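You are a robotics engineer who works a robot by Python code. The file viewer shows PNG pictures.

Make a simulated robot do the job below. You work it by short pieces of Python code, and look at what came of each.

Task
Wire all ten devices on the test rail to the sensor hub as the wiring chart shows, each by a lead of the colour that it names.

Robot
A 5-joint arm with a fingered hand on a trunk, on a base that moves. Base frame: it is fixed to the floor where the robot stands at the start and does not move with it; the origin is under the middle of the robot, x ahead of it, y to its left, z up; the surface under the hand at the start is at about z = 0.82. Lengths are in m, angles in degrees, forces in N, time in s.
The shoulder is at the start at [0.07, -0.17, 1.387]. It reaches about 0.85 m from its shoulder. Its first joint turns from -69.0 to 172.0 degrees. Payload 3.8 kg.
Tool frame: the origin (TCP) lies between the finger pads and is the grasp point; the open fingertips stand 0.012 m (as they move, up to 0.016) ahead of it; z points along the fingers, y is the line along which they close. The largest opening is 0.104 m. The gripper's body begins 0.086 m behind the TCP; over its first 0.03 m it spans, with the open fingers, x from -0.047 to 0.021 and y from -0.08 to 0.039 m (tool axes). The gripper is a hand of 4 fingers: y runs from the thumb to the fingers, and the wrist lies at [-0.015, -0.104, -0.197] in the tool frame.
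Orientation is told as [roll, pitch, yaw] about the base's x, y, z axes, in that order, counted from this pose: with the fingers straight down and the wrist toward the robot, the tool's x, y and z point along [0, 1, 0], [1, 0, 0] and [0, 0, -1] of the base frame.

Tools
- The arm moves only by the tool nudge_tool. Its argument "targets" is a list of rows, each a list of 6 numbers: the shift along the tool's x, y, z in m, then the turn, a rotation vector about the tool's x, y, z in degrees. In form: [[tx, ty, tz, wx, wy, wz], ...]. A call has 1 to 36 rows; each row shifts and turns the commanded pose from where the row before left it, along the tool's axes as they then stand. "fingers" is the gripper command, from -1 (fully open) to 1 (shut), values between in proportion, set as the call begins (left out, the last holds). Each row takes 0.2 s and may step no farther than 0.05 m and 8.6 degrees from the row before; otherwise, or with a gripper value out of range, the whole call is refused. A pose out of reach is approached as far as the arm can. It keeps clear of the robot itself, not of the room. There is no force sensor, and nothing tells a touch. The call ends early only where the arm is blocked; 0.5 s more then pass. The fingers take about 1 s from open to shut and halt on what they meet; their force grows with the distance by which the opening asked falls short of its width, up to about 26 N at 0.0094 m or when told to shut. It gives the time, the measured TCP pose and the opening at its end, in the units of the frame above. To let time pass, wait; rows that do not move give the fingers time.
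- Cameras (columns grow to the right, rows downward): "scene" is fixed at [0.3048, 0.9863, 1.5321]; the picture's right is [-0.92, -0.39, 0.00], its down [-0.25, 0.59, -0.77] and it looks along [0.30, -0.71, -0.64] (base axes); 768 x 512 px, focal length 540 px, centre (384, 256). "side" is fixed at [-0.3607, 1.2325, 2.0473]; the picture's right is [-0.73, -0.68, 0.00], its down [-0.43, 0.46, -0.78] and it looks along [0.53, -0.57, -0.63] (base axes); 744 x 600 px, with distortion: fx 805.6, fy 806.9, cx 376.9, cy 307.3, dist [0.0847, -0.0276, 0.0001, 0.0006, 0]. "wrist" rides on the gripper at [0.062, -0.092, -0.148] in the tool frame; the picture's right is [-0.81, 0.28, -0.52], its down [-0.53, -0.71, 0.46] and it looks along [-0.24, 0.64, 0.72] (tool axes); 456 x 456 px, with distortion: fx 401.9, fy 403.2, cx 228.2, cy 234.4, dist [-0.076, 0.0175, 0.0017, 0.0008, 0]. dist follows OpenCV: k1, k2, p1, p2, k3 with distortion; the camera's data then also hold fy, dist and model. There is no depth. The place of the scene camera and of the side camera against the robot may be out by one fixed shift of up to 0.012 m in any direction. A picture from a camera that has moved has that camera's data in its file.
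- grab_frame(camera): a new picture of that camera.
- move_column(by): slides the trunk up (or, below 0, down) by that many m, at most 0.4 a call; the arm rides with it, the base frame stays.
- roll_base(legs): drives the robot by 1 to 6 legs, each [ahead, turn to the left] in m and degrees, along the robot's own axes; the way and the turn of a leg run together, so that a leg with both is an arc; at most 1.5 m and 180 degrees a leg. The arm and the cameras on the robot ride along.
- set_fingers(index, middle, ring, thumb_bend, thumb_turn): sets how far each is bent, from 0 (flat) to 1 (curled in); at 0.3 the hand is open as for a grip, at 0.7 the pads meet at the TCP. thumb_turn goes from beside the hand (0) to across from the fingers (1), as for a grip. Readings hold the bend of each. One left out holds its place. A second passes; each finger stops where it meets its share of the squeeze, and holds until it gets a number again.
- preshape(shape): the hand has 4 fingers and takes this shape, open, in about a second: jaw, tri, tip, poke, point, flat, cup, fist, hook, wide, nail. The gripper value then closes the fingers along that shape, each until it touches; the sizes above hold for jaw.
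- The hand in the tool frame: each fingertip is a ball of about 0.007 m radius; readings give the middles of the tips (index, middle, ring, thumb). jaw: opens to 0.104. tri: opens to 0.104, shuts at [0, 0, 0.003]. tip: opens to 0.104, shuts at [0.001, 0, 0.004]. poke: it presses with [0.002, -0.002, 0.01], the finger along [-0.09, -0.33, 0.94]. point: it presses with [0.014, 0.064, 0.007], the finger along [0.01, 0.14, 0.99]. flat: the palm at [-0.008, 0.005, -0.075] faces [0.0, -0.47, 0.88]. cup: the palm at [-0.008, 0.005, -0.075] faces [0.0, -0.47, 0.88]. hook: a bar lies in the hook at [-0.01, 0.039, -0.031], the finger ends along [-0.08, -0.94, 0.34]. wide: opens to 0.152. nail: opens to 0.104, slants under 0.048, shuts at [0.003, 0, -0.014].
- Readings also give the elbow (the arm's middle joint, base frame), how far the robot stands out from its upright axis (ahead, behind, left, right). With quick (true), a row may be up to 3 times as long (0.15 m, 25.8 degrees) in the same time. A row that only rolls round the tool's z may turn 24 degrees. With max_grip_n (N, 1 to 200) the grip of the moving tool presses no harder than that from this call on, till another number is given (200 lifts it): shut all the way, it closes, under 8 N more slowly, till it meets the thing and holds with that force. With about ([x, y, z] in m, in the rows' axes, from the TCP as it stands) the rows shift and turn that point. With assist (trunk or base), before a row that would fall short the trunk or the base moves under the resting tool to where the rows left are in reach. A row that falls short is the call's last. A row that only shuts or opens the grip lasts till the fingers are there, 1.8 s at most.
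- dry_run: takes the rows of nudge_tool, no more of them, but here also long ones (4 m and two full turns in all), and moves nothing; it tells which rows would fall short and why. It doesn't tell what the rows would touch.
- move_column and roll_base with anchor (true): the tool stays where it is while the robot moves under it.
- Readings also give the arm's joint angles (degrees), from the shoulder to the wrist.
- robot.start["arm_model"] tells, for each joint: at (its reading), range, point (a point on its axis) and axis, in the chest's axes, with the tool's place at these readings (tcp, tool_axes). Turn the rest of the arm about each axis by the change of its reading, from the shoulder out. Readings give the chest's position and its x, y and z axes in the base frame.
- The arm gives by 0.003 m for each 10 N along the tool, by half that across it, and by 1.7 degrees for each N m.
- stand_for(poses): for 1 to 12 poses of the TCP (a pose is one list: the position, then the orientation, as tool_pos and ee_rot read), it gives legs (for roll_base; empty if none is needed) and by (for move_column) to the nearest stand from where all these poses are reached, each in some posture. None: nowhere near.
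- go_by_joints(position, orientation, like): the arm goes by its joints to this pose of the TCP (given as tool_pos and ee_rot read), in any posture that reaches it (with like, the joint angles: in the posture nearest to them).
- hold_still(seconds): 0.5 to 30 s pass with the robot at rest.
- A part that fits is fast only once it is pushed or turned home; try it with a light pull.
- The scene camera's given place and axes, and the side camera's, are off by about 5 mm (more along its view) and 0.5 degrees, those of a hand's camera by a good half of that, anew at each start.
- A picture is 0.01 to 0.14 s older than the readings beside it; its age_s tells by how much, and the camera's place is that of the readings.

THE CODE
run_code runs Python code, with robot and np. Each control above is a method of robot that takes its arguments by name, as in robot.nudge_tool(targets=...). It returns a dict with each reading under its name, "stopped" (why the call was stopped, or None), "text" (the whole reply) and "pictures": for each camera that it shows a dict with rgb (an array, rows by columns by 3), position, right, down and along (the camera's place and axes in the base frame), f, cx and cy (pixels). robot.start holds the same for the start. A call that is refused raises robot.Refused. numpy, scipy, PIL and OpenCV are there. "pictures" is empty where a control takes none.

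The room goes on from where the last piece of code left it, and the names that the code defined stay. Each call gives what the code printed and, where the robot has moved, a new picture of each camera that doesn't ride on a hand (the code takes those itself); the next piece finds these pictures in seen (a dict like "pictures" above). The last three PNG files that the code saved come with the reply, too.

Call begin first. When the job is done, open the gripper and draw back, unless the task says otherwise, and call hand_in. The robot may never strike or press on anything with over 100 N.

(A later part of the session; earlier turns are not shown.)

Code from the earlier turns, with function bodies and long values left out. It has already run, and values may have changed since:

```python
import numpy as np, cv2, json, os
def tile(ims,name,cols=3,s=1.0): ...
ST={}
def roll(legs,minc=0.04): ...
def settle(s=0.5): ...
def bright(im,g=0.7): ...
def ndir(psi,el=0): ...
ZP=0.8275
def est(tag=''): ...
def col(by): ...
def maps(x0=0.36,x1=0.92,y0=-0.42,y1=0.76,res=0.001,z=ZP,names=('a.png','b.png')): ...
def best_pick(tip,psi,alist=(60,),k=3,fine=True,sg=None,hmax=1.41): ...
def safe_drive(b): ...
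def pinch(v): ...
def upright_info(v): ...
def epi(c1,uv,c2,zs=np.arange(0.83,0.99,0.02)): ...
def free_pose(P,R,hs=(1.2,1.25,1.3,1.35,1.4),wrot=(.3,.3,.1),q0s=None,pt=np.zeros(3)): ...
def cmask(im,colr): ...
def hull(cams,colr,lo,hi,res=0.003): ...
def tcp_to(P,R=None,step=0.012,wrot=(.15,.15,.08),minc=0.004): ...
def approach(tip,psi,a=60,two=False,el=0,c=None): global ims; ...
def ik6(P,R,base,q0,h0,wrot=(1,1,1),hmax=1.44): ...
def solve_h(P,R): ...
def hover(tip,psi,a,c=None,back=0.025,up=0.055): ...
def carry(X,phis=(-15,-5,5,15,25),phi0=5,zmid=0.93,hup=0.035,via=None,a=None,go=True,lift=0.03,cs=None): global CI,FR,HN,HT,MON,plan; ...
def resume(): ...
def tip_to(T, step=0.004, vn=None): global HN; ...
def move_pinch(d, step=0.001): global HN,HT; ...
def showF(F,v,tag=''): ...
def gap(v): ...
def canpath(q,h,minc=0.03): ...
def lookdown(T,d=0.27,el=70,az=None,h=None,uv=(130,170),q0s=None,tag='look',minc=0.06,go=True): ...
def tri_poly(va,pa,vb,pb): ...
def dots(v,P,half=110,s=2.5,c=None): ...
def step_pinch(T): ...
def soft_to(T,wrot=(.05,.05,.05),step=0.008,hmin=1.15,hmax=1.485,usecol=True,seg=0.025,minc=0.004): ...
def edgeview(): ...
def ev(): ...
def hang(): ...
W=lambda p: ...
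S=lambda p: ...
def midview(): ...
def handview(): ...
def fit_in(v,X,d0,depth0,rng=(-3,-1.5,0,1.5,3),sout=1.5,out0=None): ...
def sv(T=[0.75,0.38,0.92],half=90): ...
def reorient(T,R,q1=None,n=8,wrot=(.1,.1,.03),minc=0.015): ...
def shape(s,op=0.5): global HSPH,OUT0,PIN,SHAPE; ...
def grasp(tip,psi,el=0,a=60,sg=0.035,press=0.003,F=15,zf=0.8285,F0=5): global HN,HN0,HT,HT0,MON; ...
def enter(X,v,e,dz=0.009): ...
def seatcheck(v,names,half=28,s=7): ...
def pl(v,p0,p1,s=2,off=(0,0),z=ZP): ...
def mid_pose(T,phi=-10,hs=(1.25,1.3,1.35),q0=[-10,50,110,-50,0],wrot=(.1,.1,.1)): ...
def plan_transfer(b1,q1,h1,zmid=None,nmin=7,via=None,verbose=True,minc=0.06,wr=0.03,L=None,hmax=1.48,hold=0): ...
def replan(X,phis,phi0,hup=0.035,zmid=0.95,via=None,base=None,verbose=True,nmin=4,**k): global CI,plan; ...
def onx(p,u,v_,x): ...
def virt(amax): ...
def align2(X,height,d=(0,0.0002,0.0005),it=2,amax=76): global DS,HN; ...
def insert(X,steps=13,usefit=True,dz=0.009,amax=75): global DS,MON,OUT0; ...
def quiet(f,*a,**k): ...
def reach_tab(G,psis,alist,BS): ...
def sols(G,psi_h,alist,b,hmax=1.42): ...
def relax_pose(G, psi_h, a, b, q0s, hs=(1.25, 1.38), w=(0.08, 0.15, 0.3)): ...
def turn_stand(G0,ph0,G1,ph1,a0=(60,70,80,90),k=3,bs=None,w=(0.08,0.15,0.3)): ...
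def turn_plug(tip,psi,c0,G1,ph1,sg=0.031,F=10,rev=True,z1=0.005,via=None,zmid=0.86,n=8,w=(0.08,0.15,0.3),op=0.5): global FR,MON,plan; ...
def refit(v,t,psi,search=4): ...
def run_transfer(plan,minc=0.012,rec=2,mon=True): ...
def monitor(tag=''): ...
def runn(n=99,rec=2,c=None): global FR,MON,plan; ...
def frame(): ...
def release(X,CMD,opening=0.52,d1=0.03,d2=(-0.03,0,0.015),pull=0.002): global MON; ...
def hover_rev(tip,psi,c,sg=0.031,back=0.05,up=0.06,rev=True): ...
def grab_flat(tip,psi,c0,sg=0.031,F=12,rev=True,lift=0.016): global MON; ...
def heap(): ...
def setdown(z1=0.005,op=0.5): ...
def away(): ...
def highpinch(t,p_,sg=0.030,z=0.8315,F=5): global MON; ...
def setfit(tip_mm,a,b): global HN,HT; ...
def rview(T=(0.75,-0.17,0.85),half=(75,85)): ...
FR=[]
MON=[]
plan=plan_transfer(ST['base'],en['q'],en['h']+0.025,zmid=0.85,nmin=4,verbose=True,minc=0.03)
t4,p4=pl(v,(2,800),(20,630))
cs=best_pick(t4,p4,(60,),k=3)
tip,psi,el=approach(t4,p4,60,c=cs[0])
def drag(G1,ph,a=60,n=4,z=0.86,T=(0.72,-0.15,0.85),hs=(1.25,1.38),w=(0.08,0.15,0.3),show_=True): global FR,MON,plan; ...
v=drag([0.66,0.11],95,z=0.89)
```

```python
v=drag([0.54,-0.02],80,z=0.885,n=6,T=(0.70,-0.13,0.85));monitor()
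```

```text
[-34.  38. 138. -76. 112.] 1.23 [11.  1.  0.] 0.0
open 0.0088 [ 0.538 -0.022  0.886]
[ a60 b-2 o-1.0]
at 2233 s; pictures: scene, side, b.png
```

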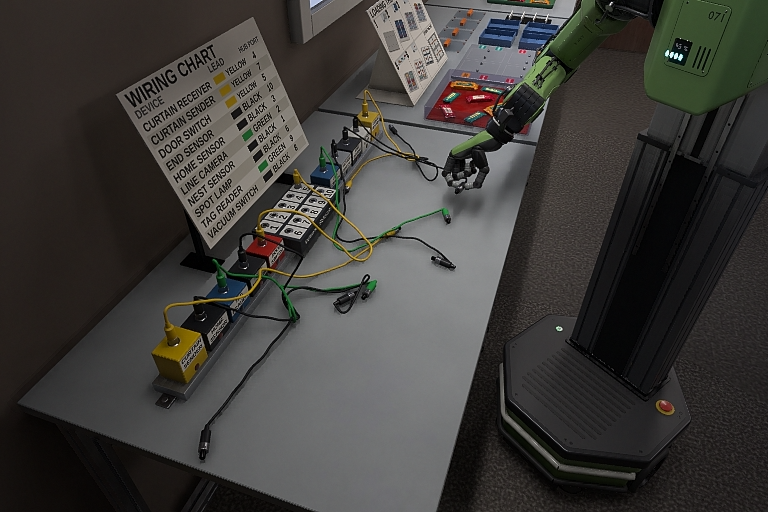

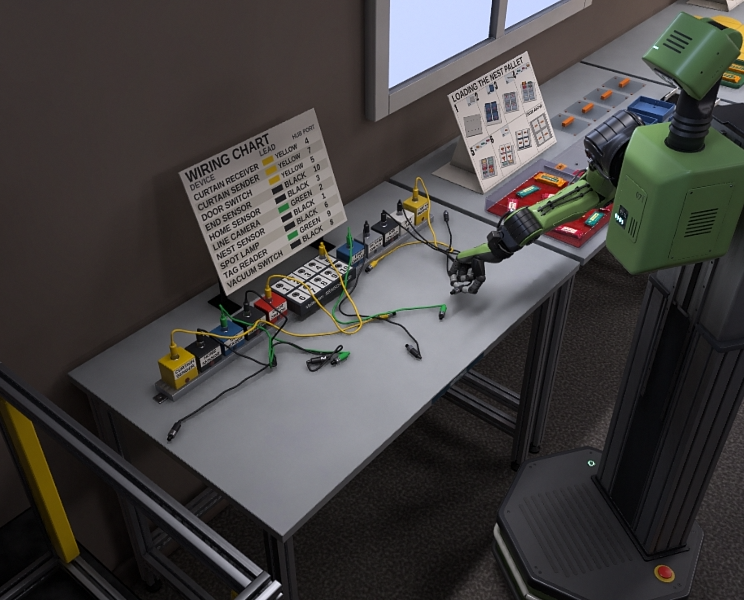

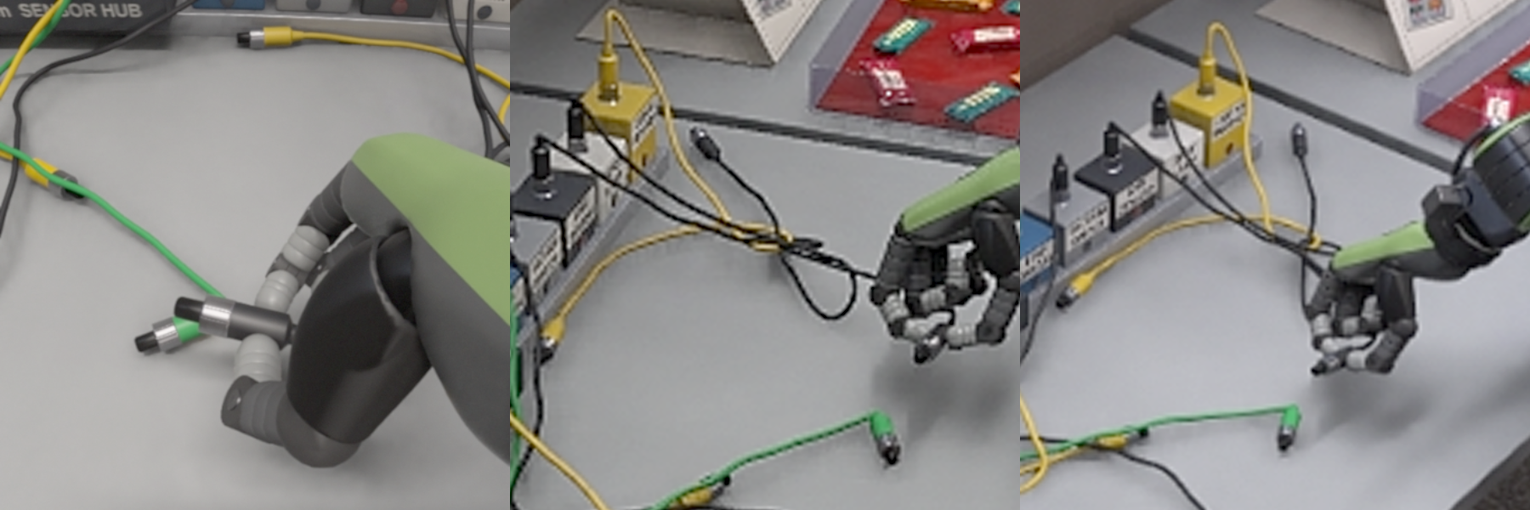

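```python
o=[]
for k in range(2):
    r=roll([[0,7.0]],0.02);settle();monitor();v=est();print(np.round(pinch(v),3));o+=rview((0.69,-0.12,0.85),(70,80))
tile(o,'b.png',2,1.0)
```

```text
[ a61 b-2 o-0.8] [0.518 0.028 0.885]
[ a61 b-3 o-0.8] [0.493 0.073 0.885]
at 2240 s; pictures: scene, side, b.png
```

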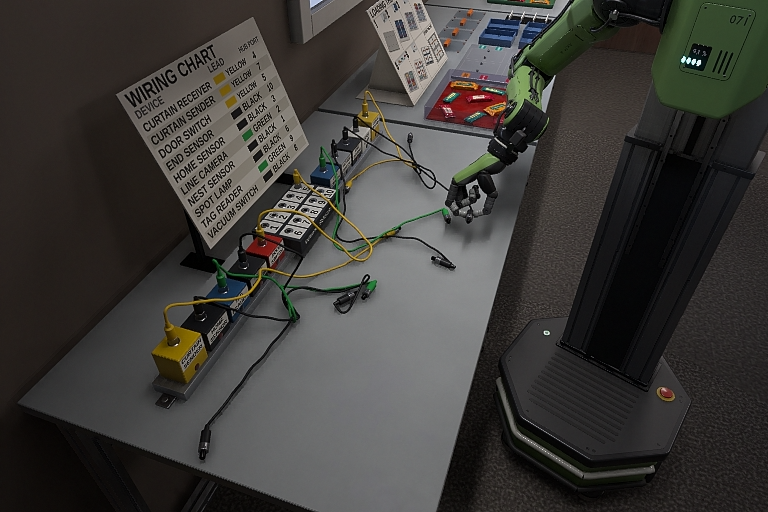

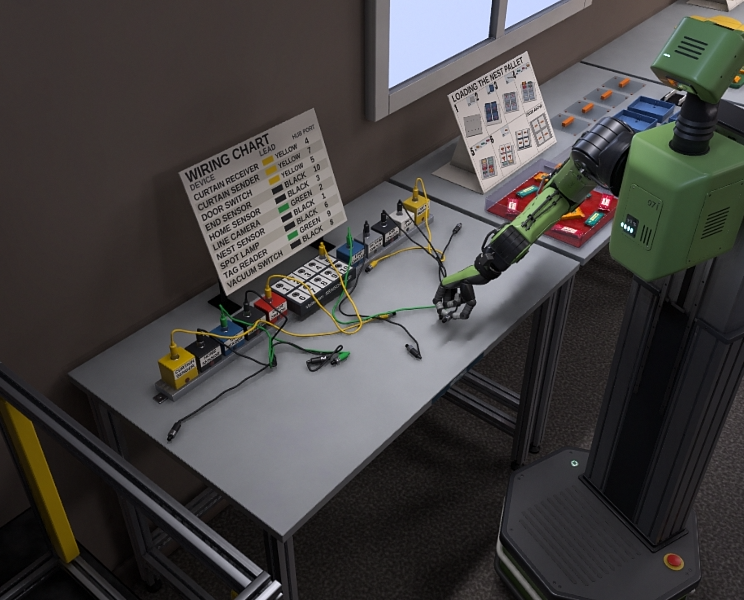

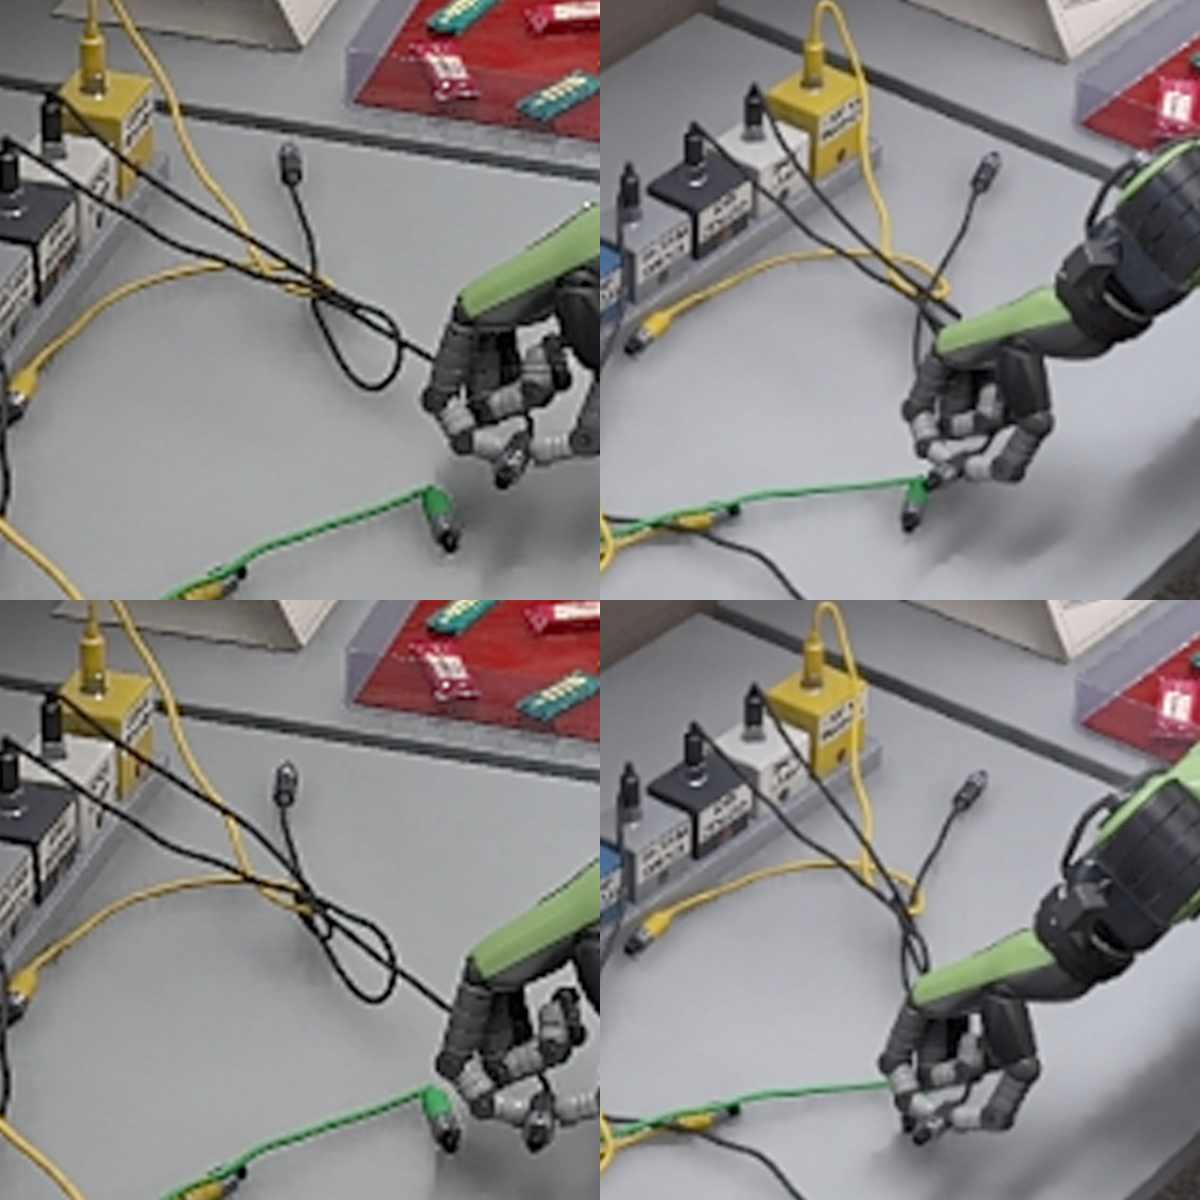

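```python
o=[]
r=roll([[0,6.0]],0.02);settle();monitor();v=est();print(np.round(pinch(v),3));o+=rview((0.69,-0.12,0.85),(70,80))
r=roll([[0,-20.0]],0.02);r=roll([[-0.12,0]],0.02);settle();monitor();v=est();print(np.round(pinch(v),3),ST['base']);o+=rview((0.69,-0.12,0.85),(70,80))
tile(o,'b.png',2,1.0)
```

```text
[ a62 b-4 o-0.6] [0.467 0.109 0.885]
[ a62 b-4 o-0.6] [ 0.479 -0.127  0.885] [ 0.0641 -0.2579 59.6141]
at 2249 s; pictures: scene, side, b.png
```

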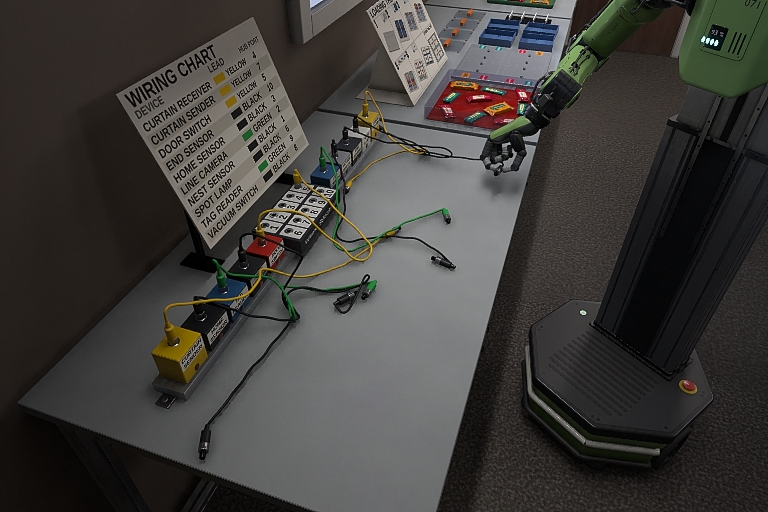

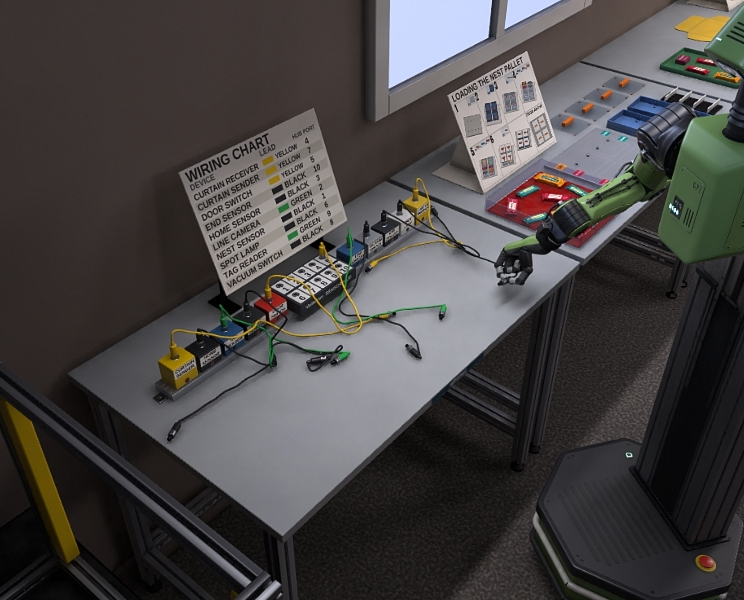

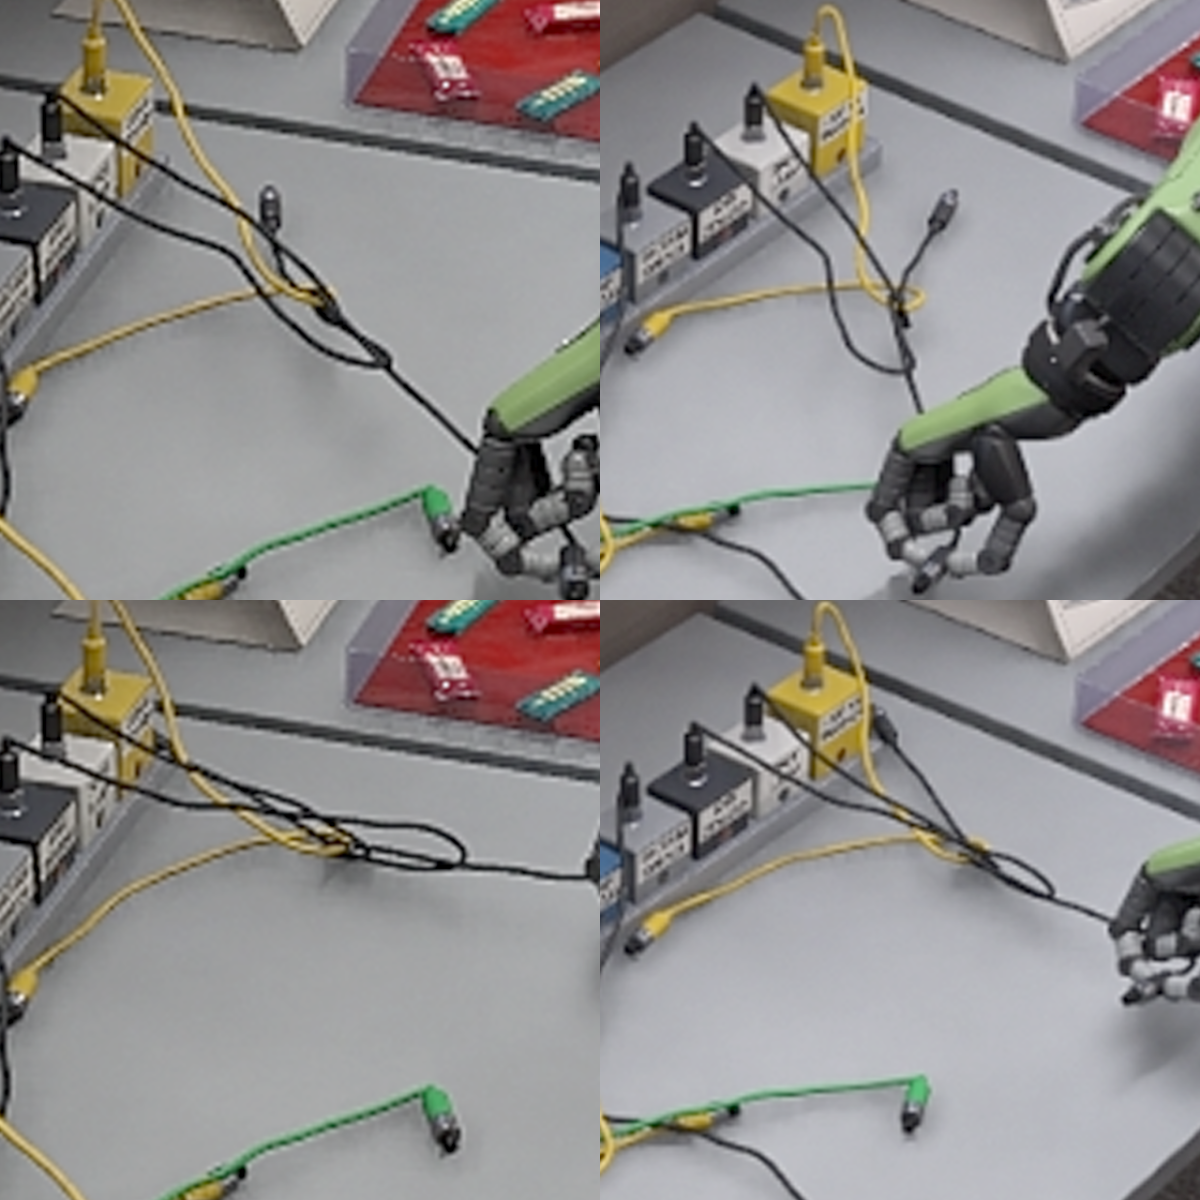

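```python
o=[]
r=roll([[0,12.0]],0.02);r=roll([[0.06,0]],0.02);settle();monitor();v=est();print(np.round(pinch(v),3),ST['base']);o+=rview((0.69,-0.15,0.85),(75,85))
tile(o,'b.png',2,1.0)
```

```text
[ a62 b-4 o-0.6] [0.461 0.011 0.884] [ 0.083  -0.2027 71.4636]
at 2256 s; pictures: scene, side, b.png
```

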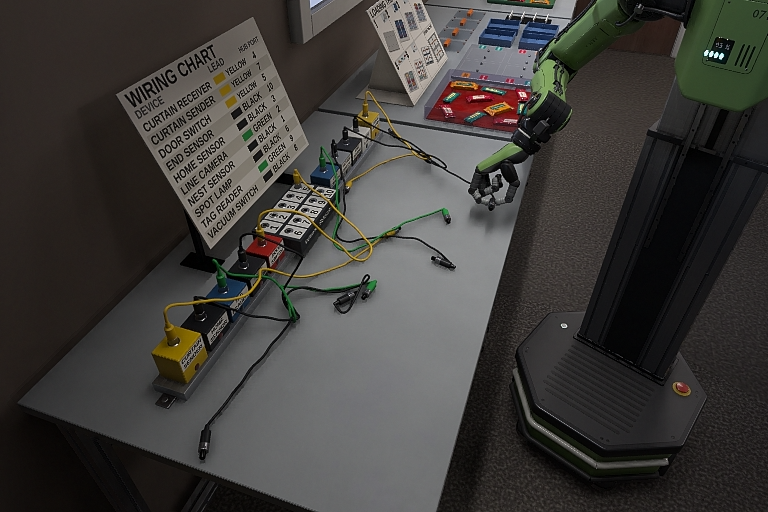

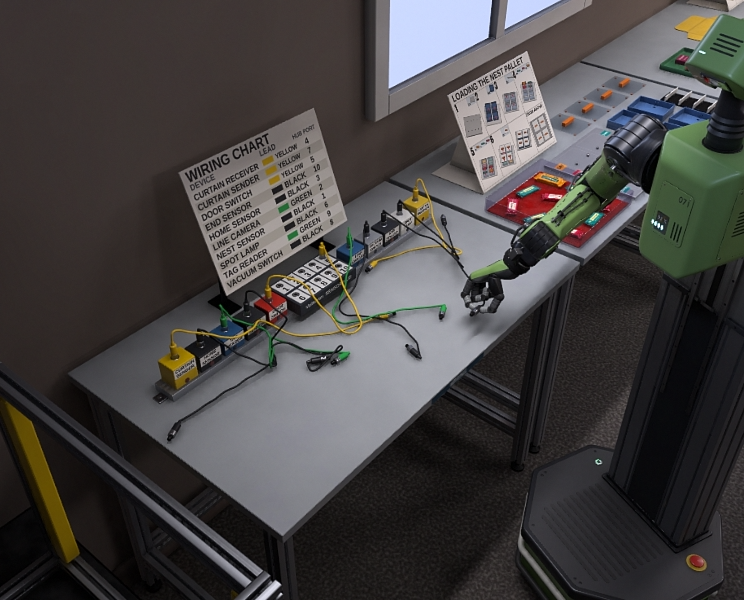

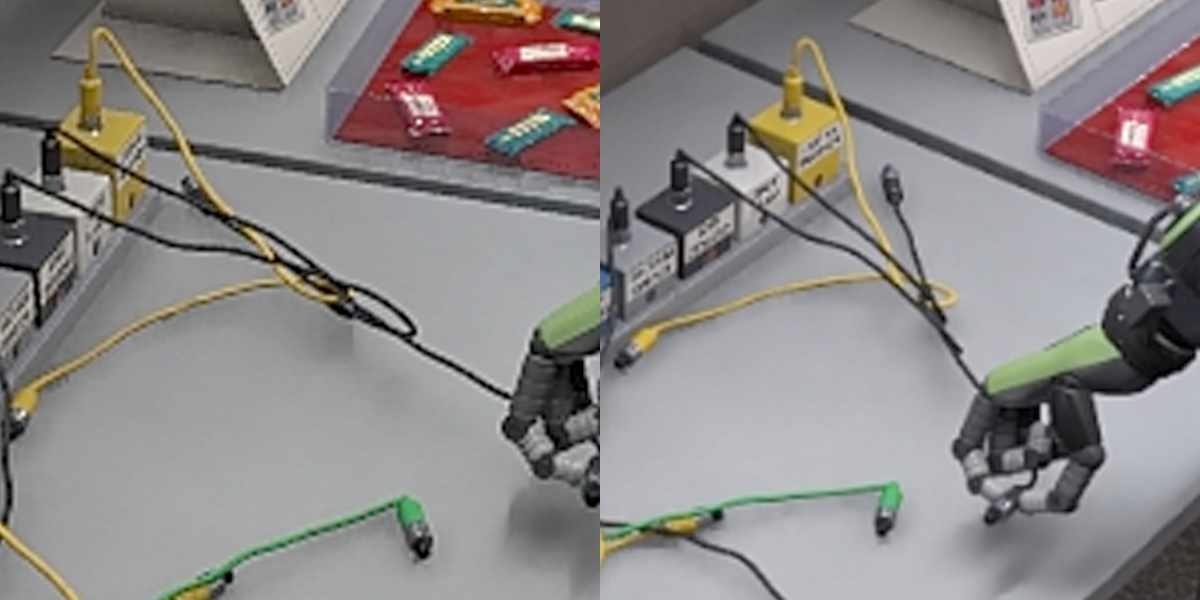

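```python
v=drag([0.57,0.19],100,z=0.90,n=6,T=(0.70,-0.13,0.85));monitor()
```

```text
[  1.  27. 109. -70.  81.] 1.213 [-1. -0. -0.] 0.0
open 0.0089 [0.569 0.189 0.898]
[ a61 b-4 o-0.3]
at 2271 s; pictures: scene, side, b.png
```

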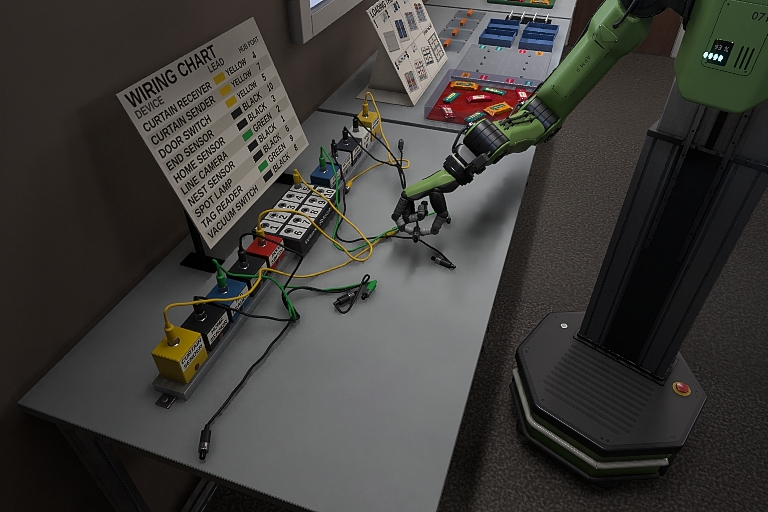

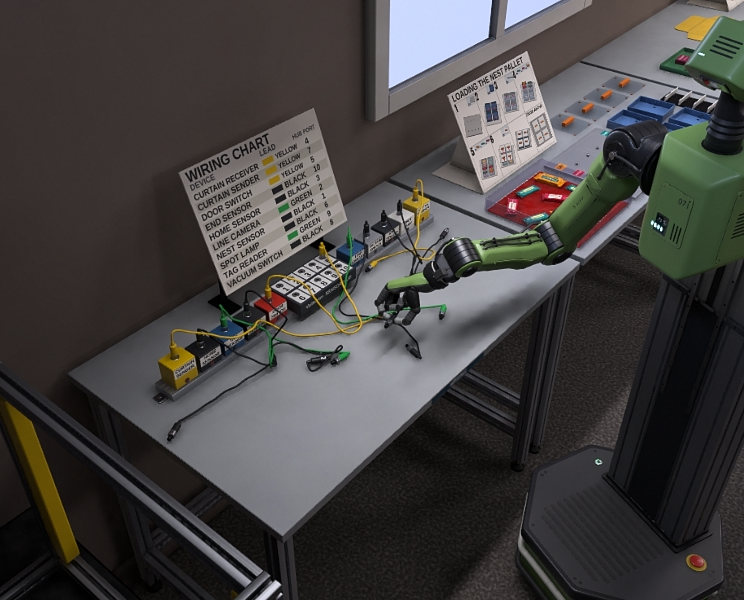

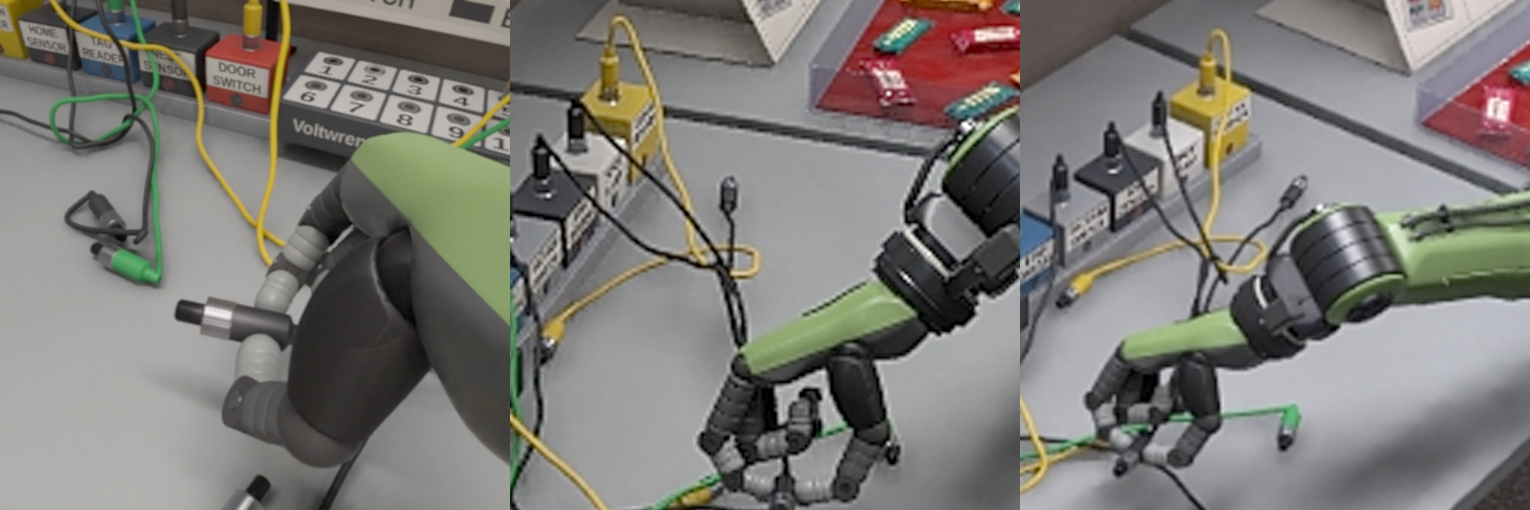

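```python
v=drag([0.53,0.06],120,z=0.90,n=4,show_=False)
v=drag([0.50,-0.05],130,z=0.86,n=4,T=(0.68,-0.13,0.85));monitor()
```

```text
[-31.  42. 113. -35.  89.] 1.285 [-5.  0. -0.] 0.0
open 0.0089 [0.528 0.06  0.9  ]
[-46.  45. 103. -11.  87.] 1.352 [ 1.  0. -0.] 0.0
open 0.0089 [ 0.499 -0.052  0.857]
[ a61 b-3 o-0.1]
at 2286 s; pictures: scene, side, b.png
```

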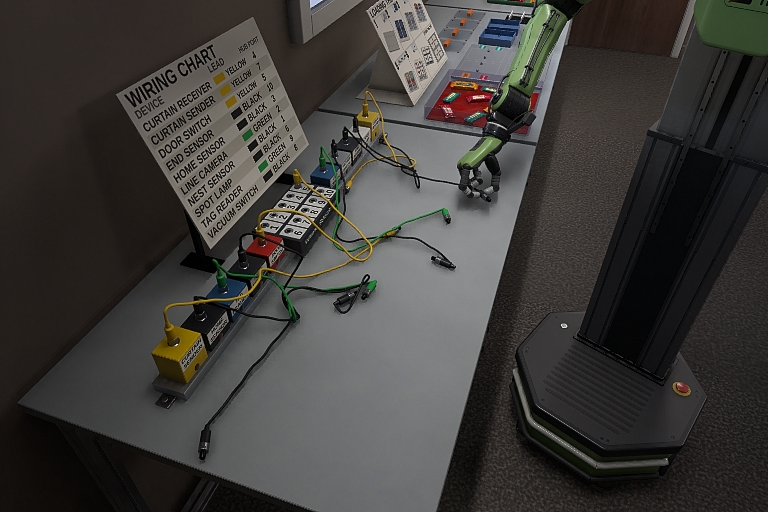

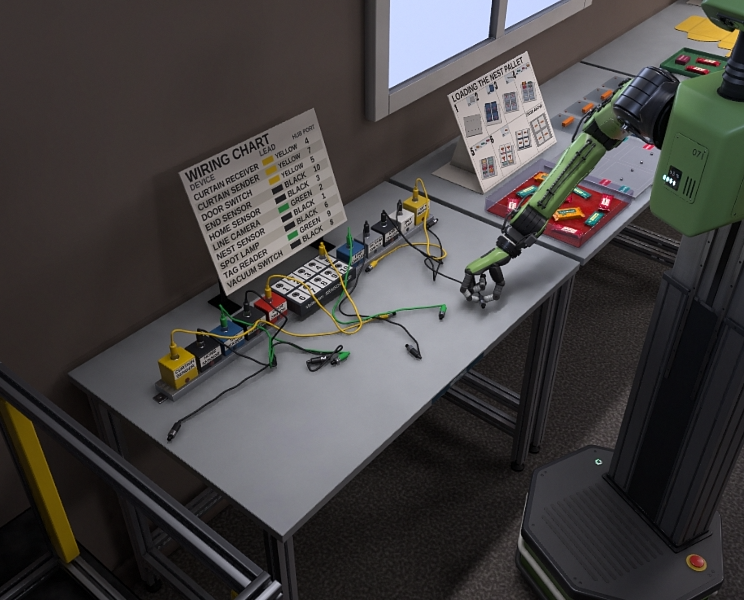

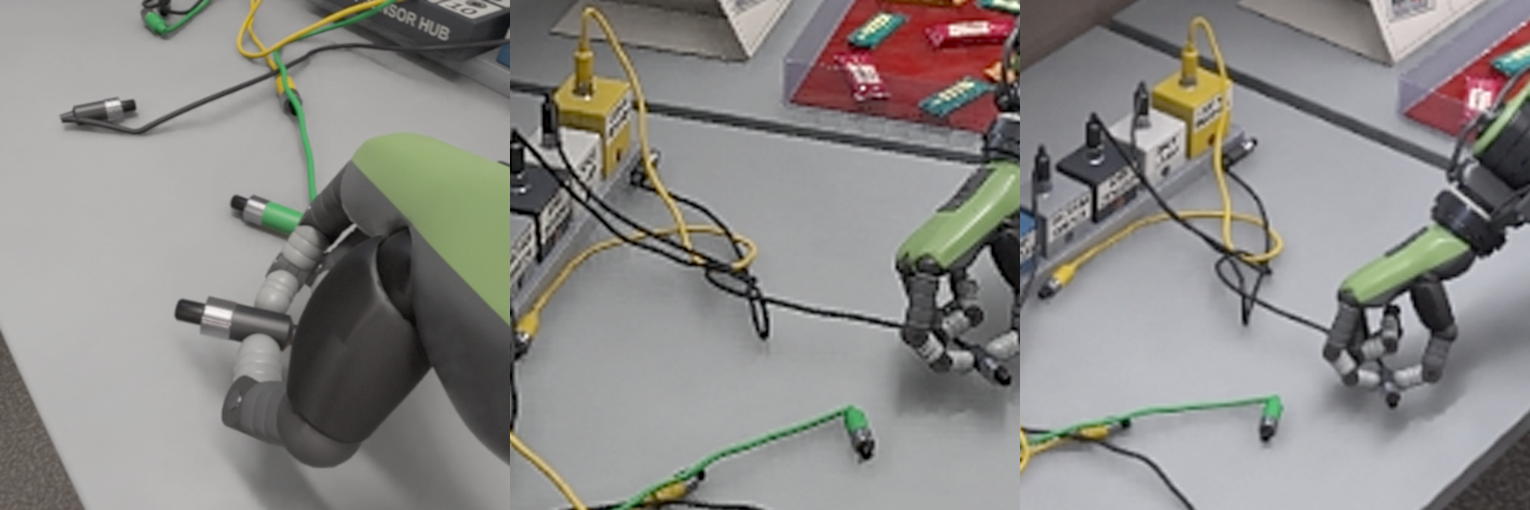

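```python
col(0.03)
v=drag([0.53,0.06],120,z=0.90,n=4,show_=False)
v=drag([0.57,0.19],100,z=0.90,n=4,show_=False)
v=drag([0.51,0.105],125,z=0.86,n=4,T=(0.68,-0.1,0.85));monitor()
```

```text
[-30.  40. 110. -32.  86.] 1.301 [-5. -0. -0.] 0.0
open 0.0089 [0.528 0.059 0.898]
[  0.  25. 102. -63.  81.] 1.258 [ 1. -0.  0.] 0.0
open 0.0089 [0.567 0.191 0.899]
[-22.  29. 105. -30.  69.] 1.316 [-11.   1.  -1.] 0.0
open 0.0089 [0.509 0.103 0.857]
[ a60 b-3 o-0.1]
at 2307 s; pictures: scene, side, b.png
```

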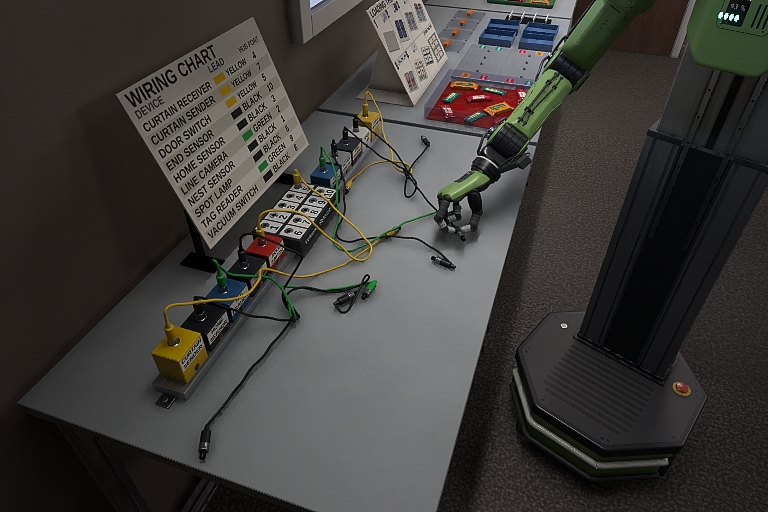

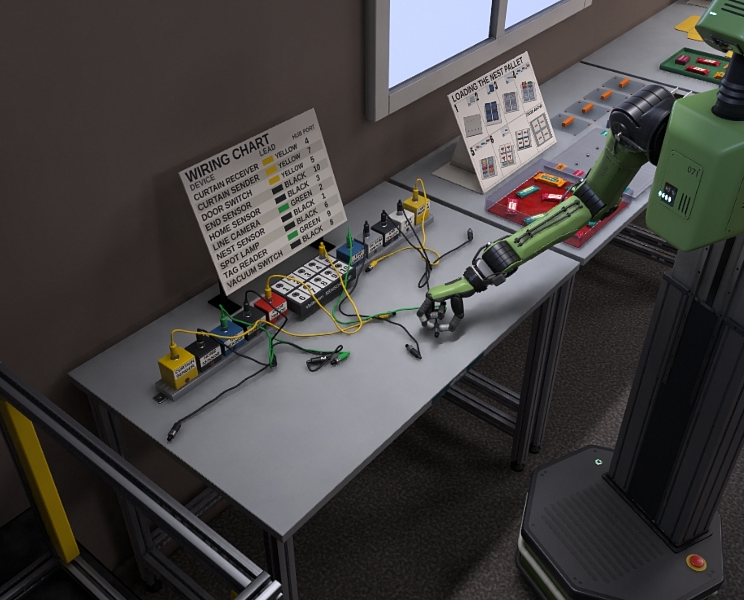

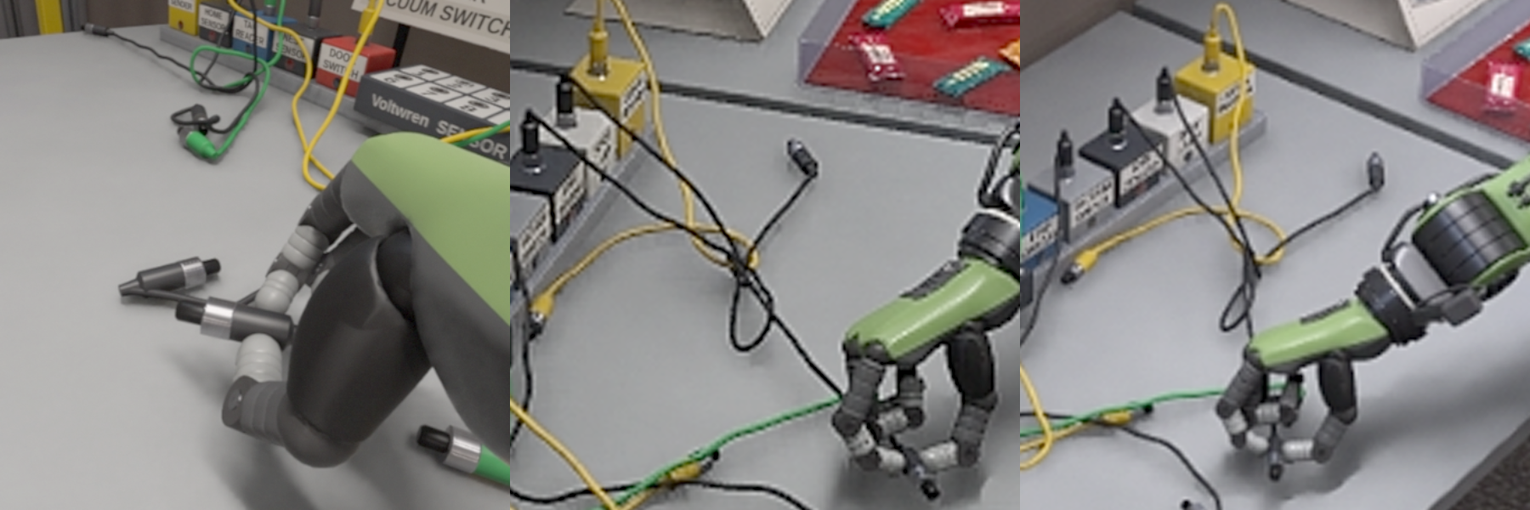

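```python
setdown();ims=[]
v1=lookdown([0.70,-0.13,0.825],0.32,75,uv=(130,200))
tile([cv2.resize(ims[-1],(912,912),interpolation=cv2.INTER_CUBIC)],'c.png',1);ms=maps(0.4,0.92,-0.42,0.3)
```

```text
look cost 0.62 [ -58.   60.  115.  -44. -123.] 1.44
at 2326 s; pictures: scene, side, c.png, a.png, b.png
```

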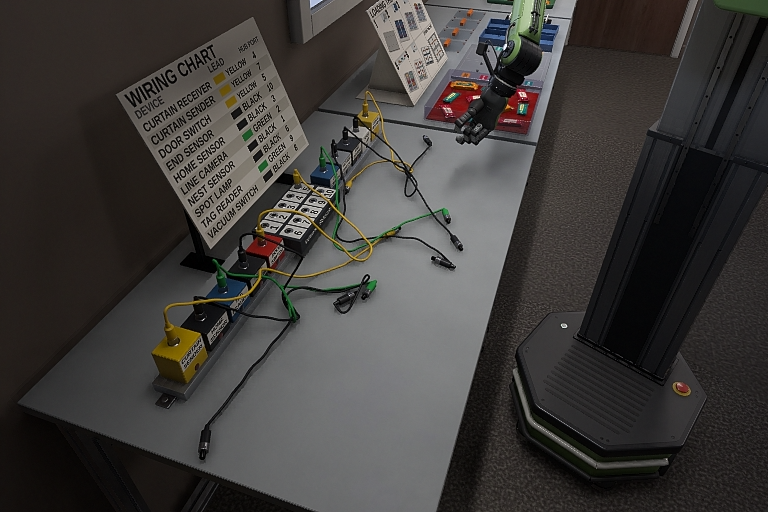

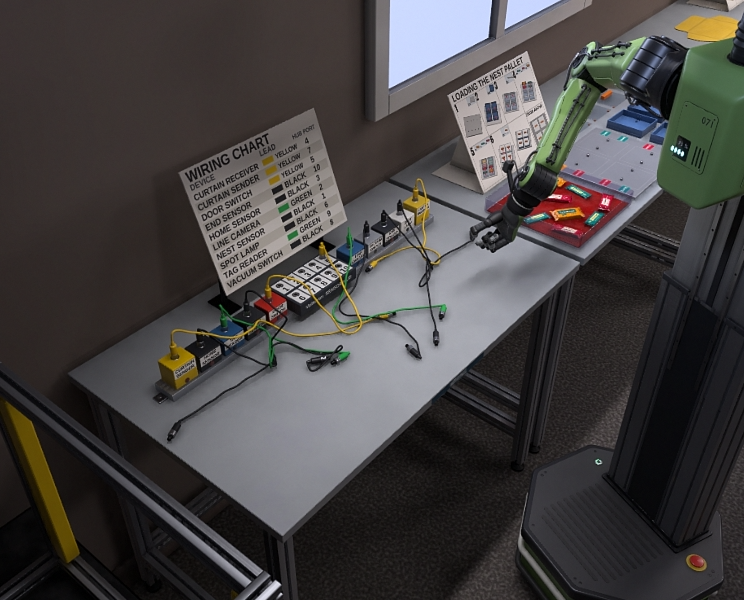

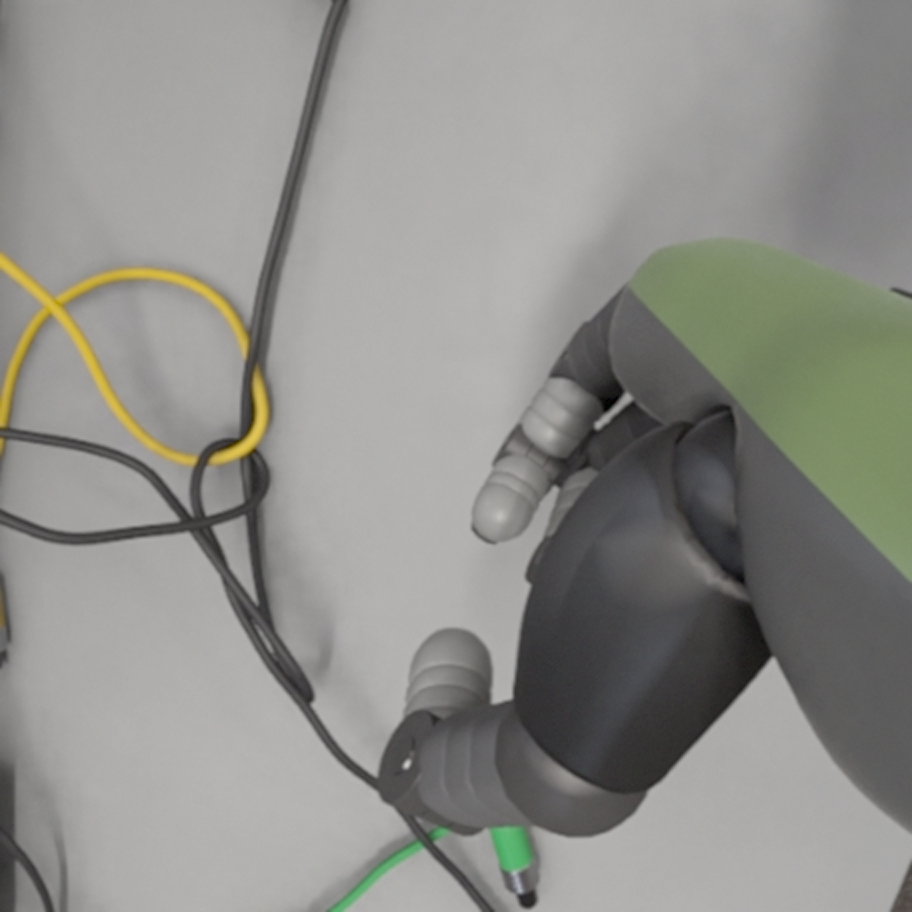

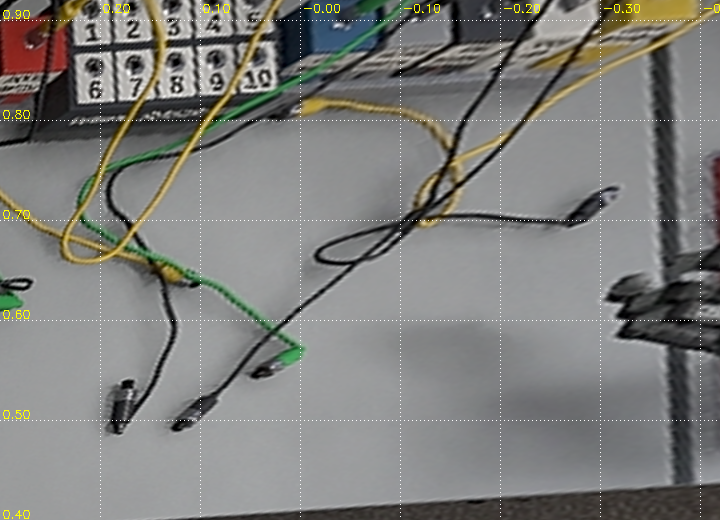

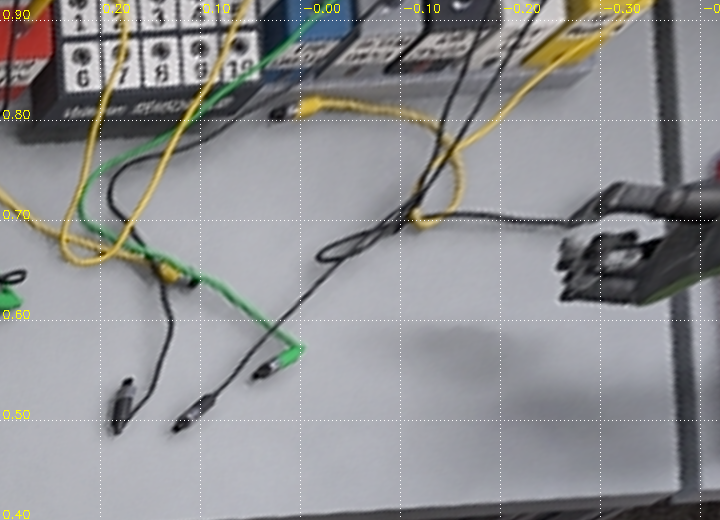

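```python
t5=np.array([0.729,-0.314,ZP]);p5=306.
G0=t5-0.028*ndir(p5);G0[2]=0.8285
ts=turn_stand(G0,p5-180,np.array([0.52,-0.27,0.8285]),10)
_,c0,c1=ts[0]
safe_drive(c0['base']);v,tip,psi=hover_rev(t5,p5,c0,sg=0.028,back=0.04,up=0.07)
```

```text
0.54 [ 0.0824 -0.2033 71.4636] 80 1.4 [-43.  53.  49.  24.  86.] -> 1.43 [-35.  28.  94. -93. 164.] er [-4. -2.  0.] 0.0000
0.50 [ 0.0506 -0.2981 71.4636] 70 1.34 [-46.  64.  58.  24. 103.] -> 1.41 [-27.  29.  98. -95. 166.] er [ 5.  2. -0.] 0.0000
0.49 [ 0.0506 -0.2981 71.4636] 80 1.35 [-47.  64.  66.   9.  98.] -> 1.43 [-20.  26.  87. -98. 157.] er [-2. -1.  0.] 0.0000
plug [ 0.7311 -0.3126  0.8275] 311.0231241131303 0.2531779228041551
at 2338 s; pictures: scene, side, a.png
```

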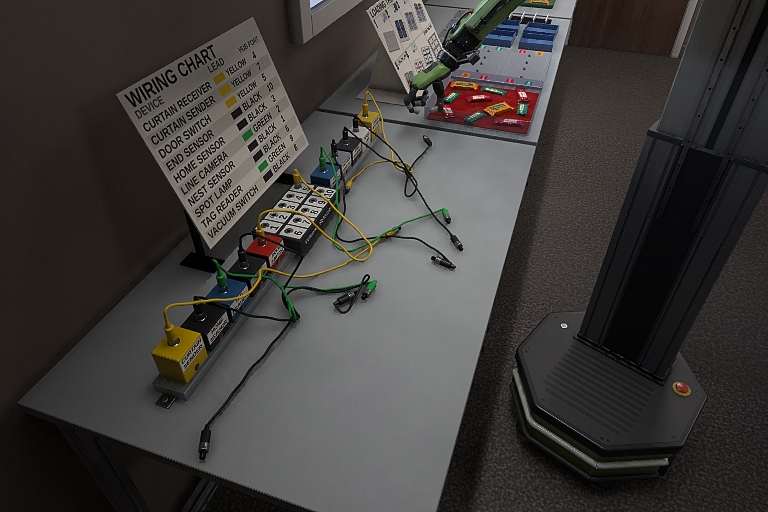

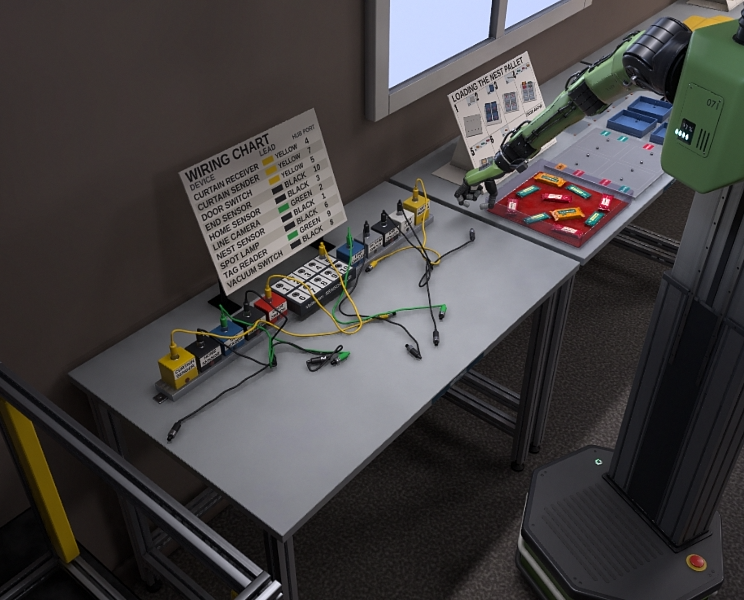

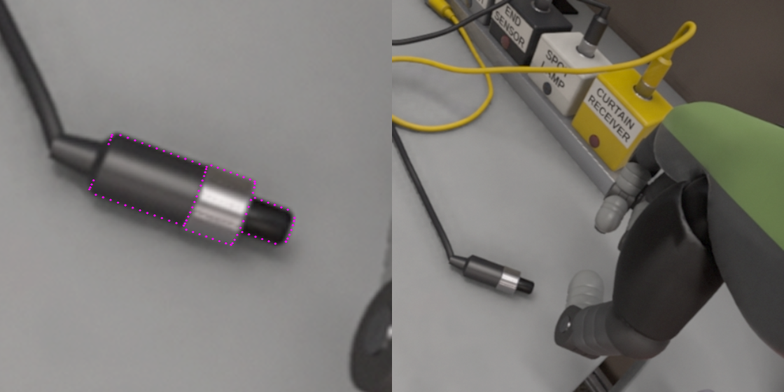

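```python
a_=grab_flat(tip,psi,c0,sg=0.028,F=12,rev=True,lift=0.02)
v=drag([0.60,-0.29],60,a=a_,z=0.86,n=6,hs=(1.38,),show_=False)
v=drag([0.52,-0.27],10,a=a_,z=0.86,n=6,hs=(1.38,),T=(0.66,-0.13,0.85))
```

```text
start [-45.  54.  50.  27.  84.] 1.39 [-0.   0.3 -0. ]
pre err [ 0.8 -0.7 -1.1]
open 0.0095
[-52.  44.  89. -46. 138.] 1.43 [ 7.  1. -0.] 0.0
open 0.0091 [ 0.598 -0.29   0.86 ]
[-35.  27.  94. -93. 164.] 1.43 [-4. -2.  0.] 0.0
open 0.0095 [ 0.518 -0.269  0.859]
at 2369 s; pictures: scene, side, b.png
```

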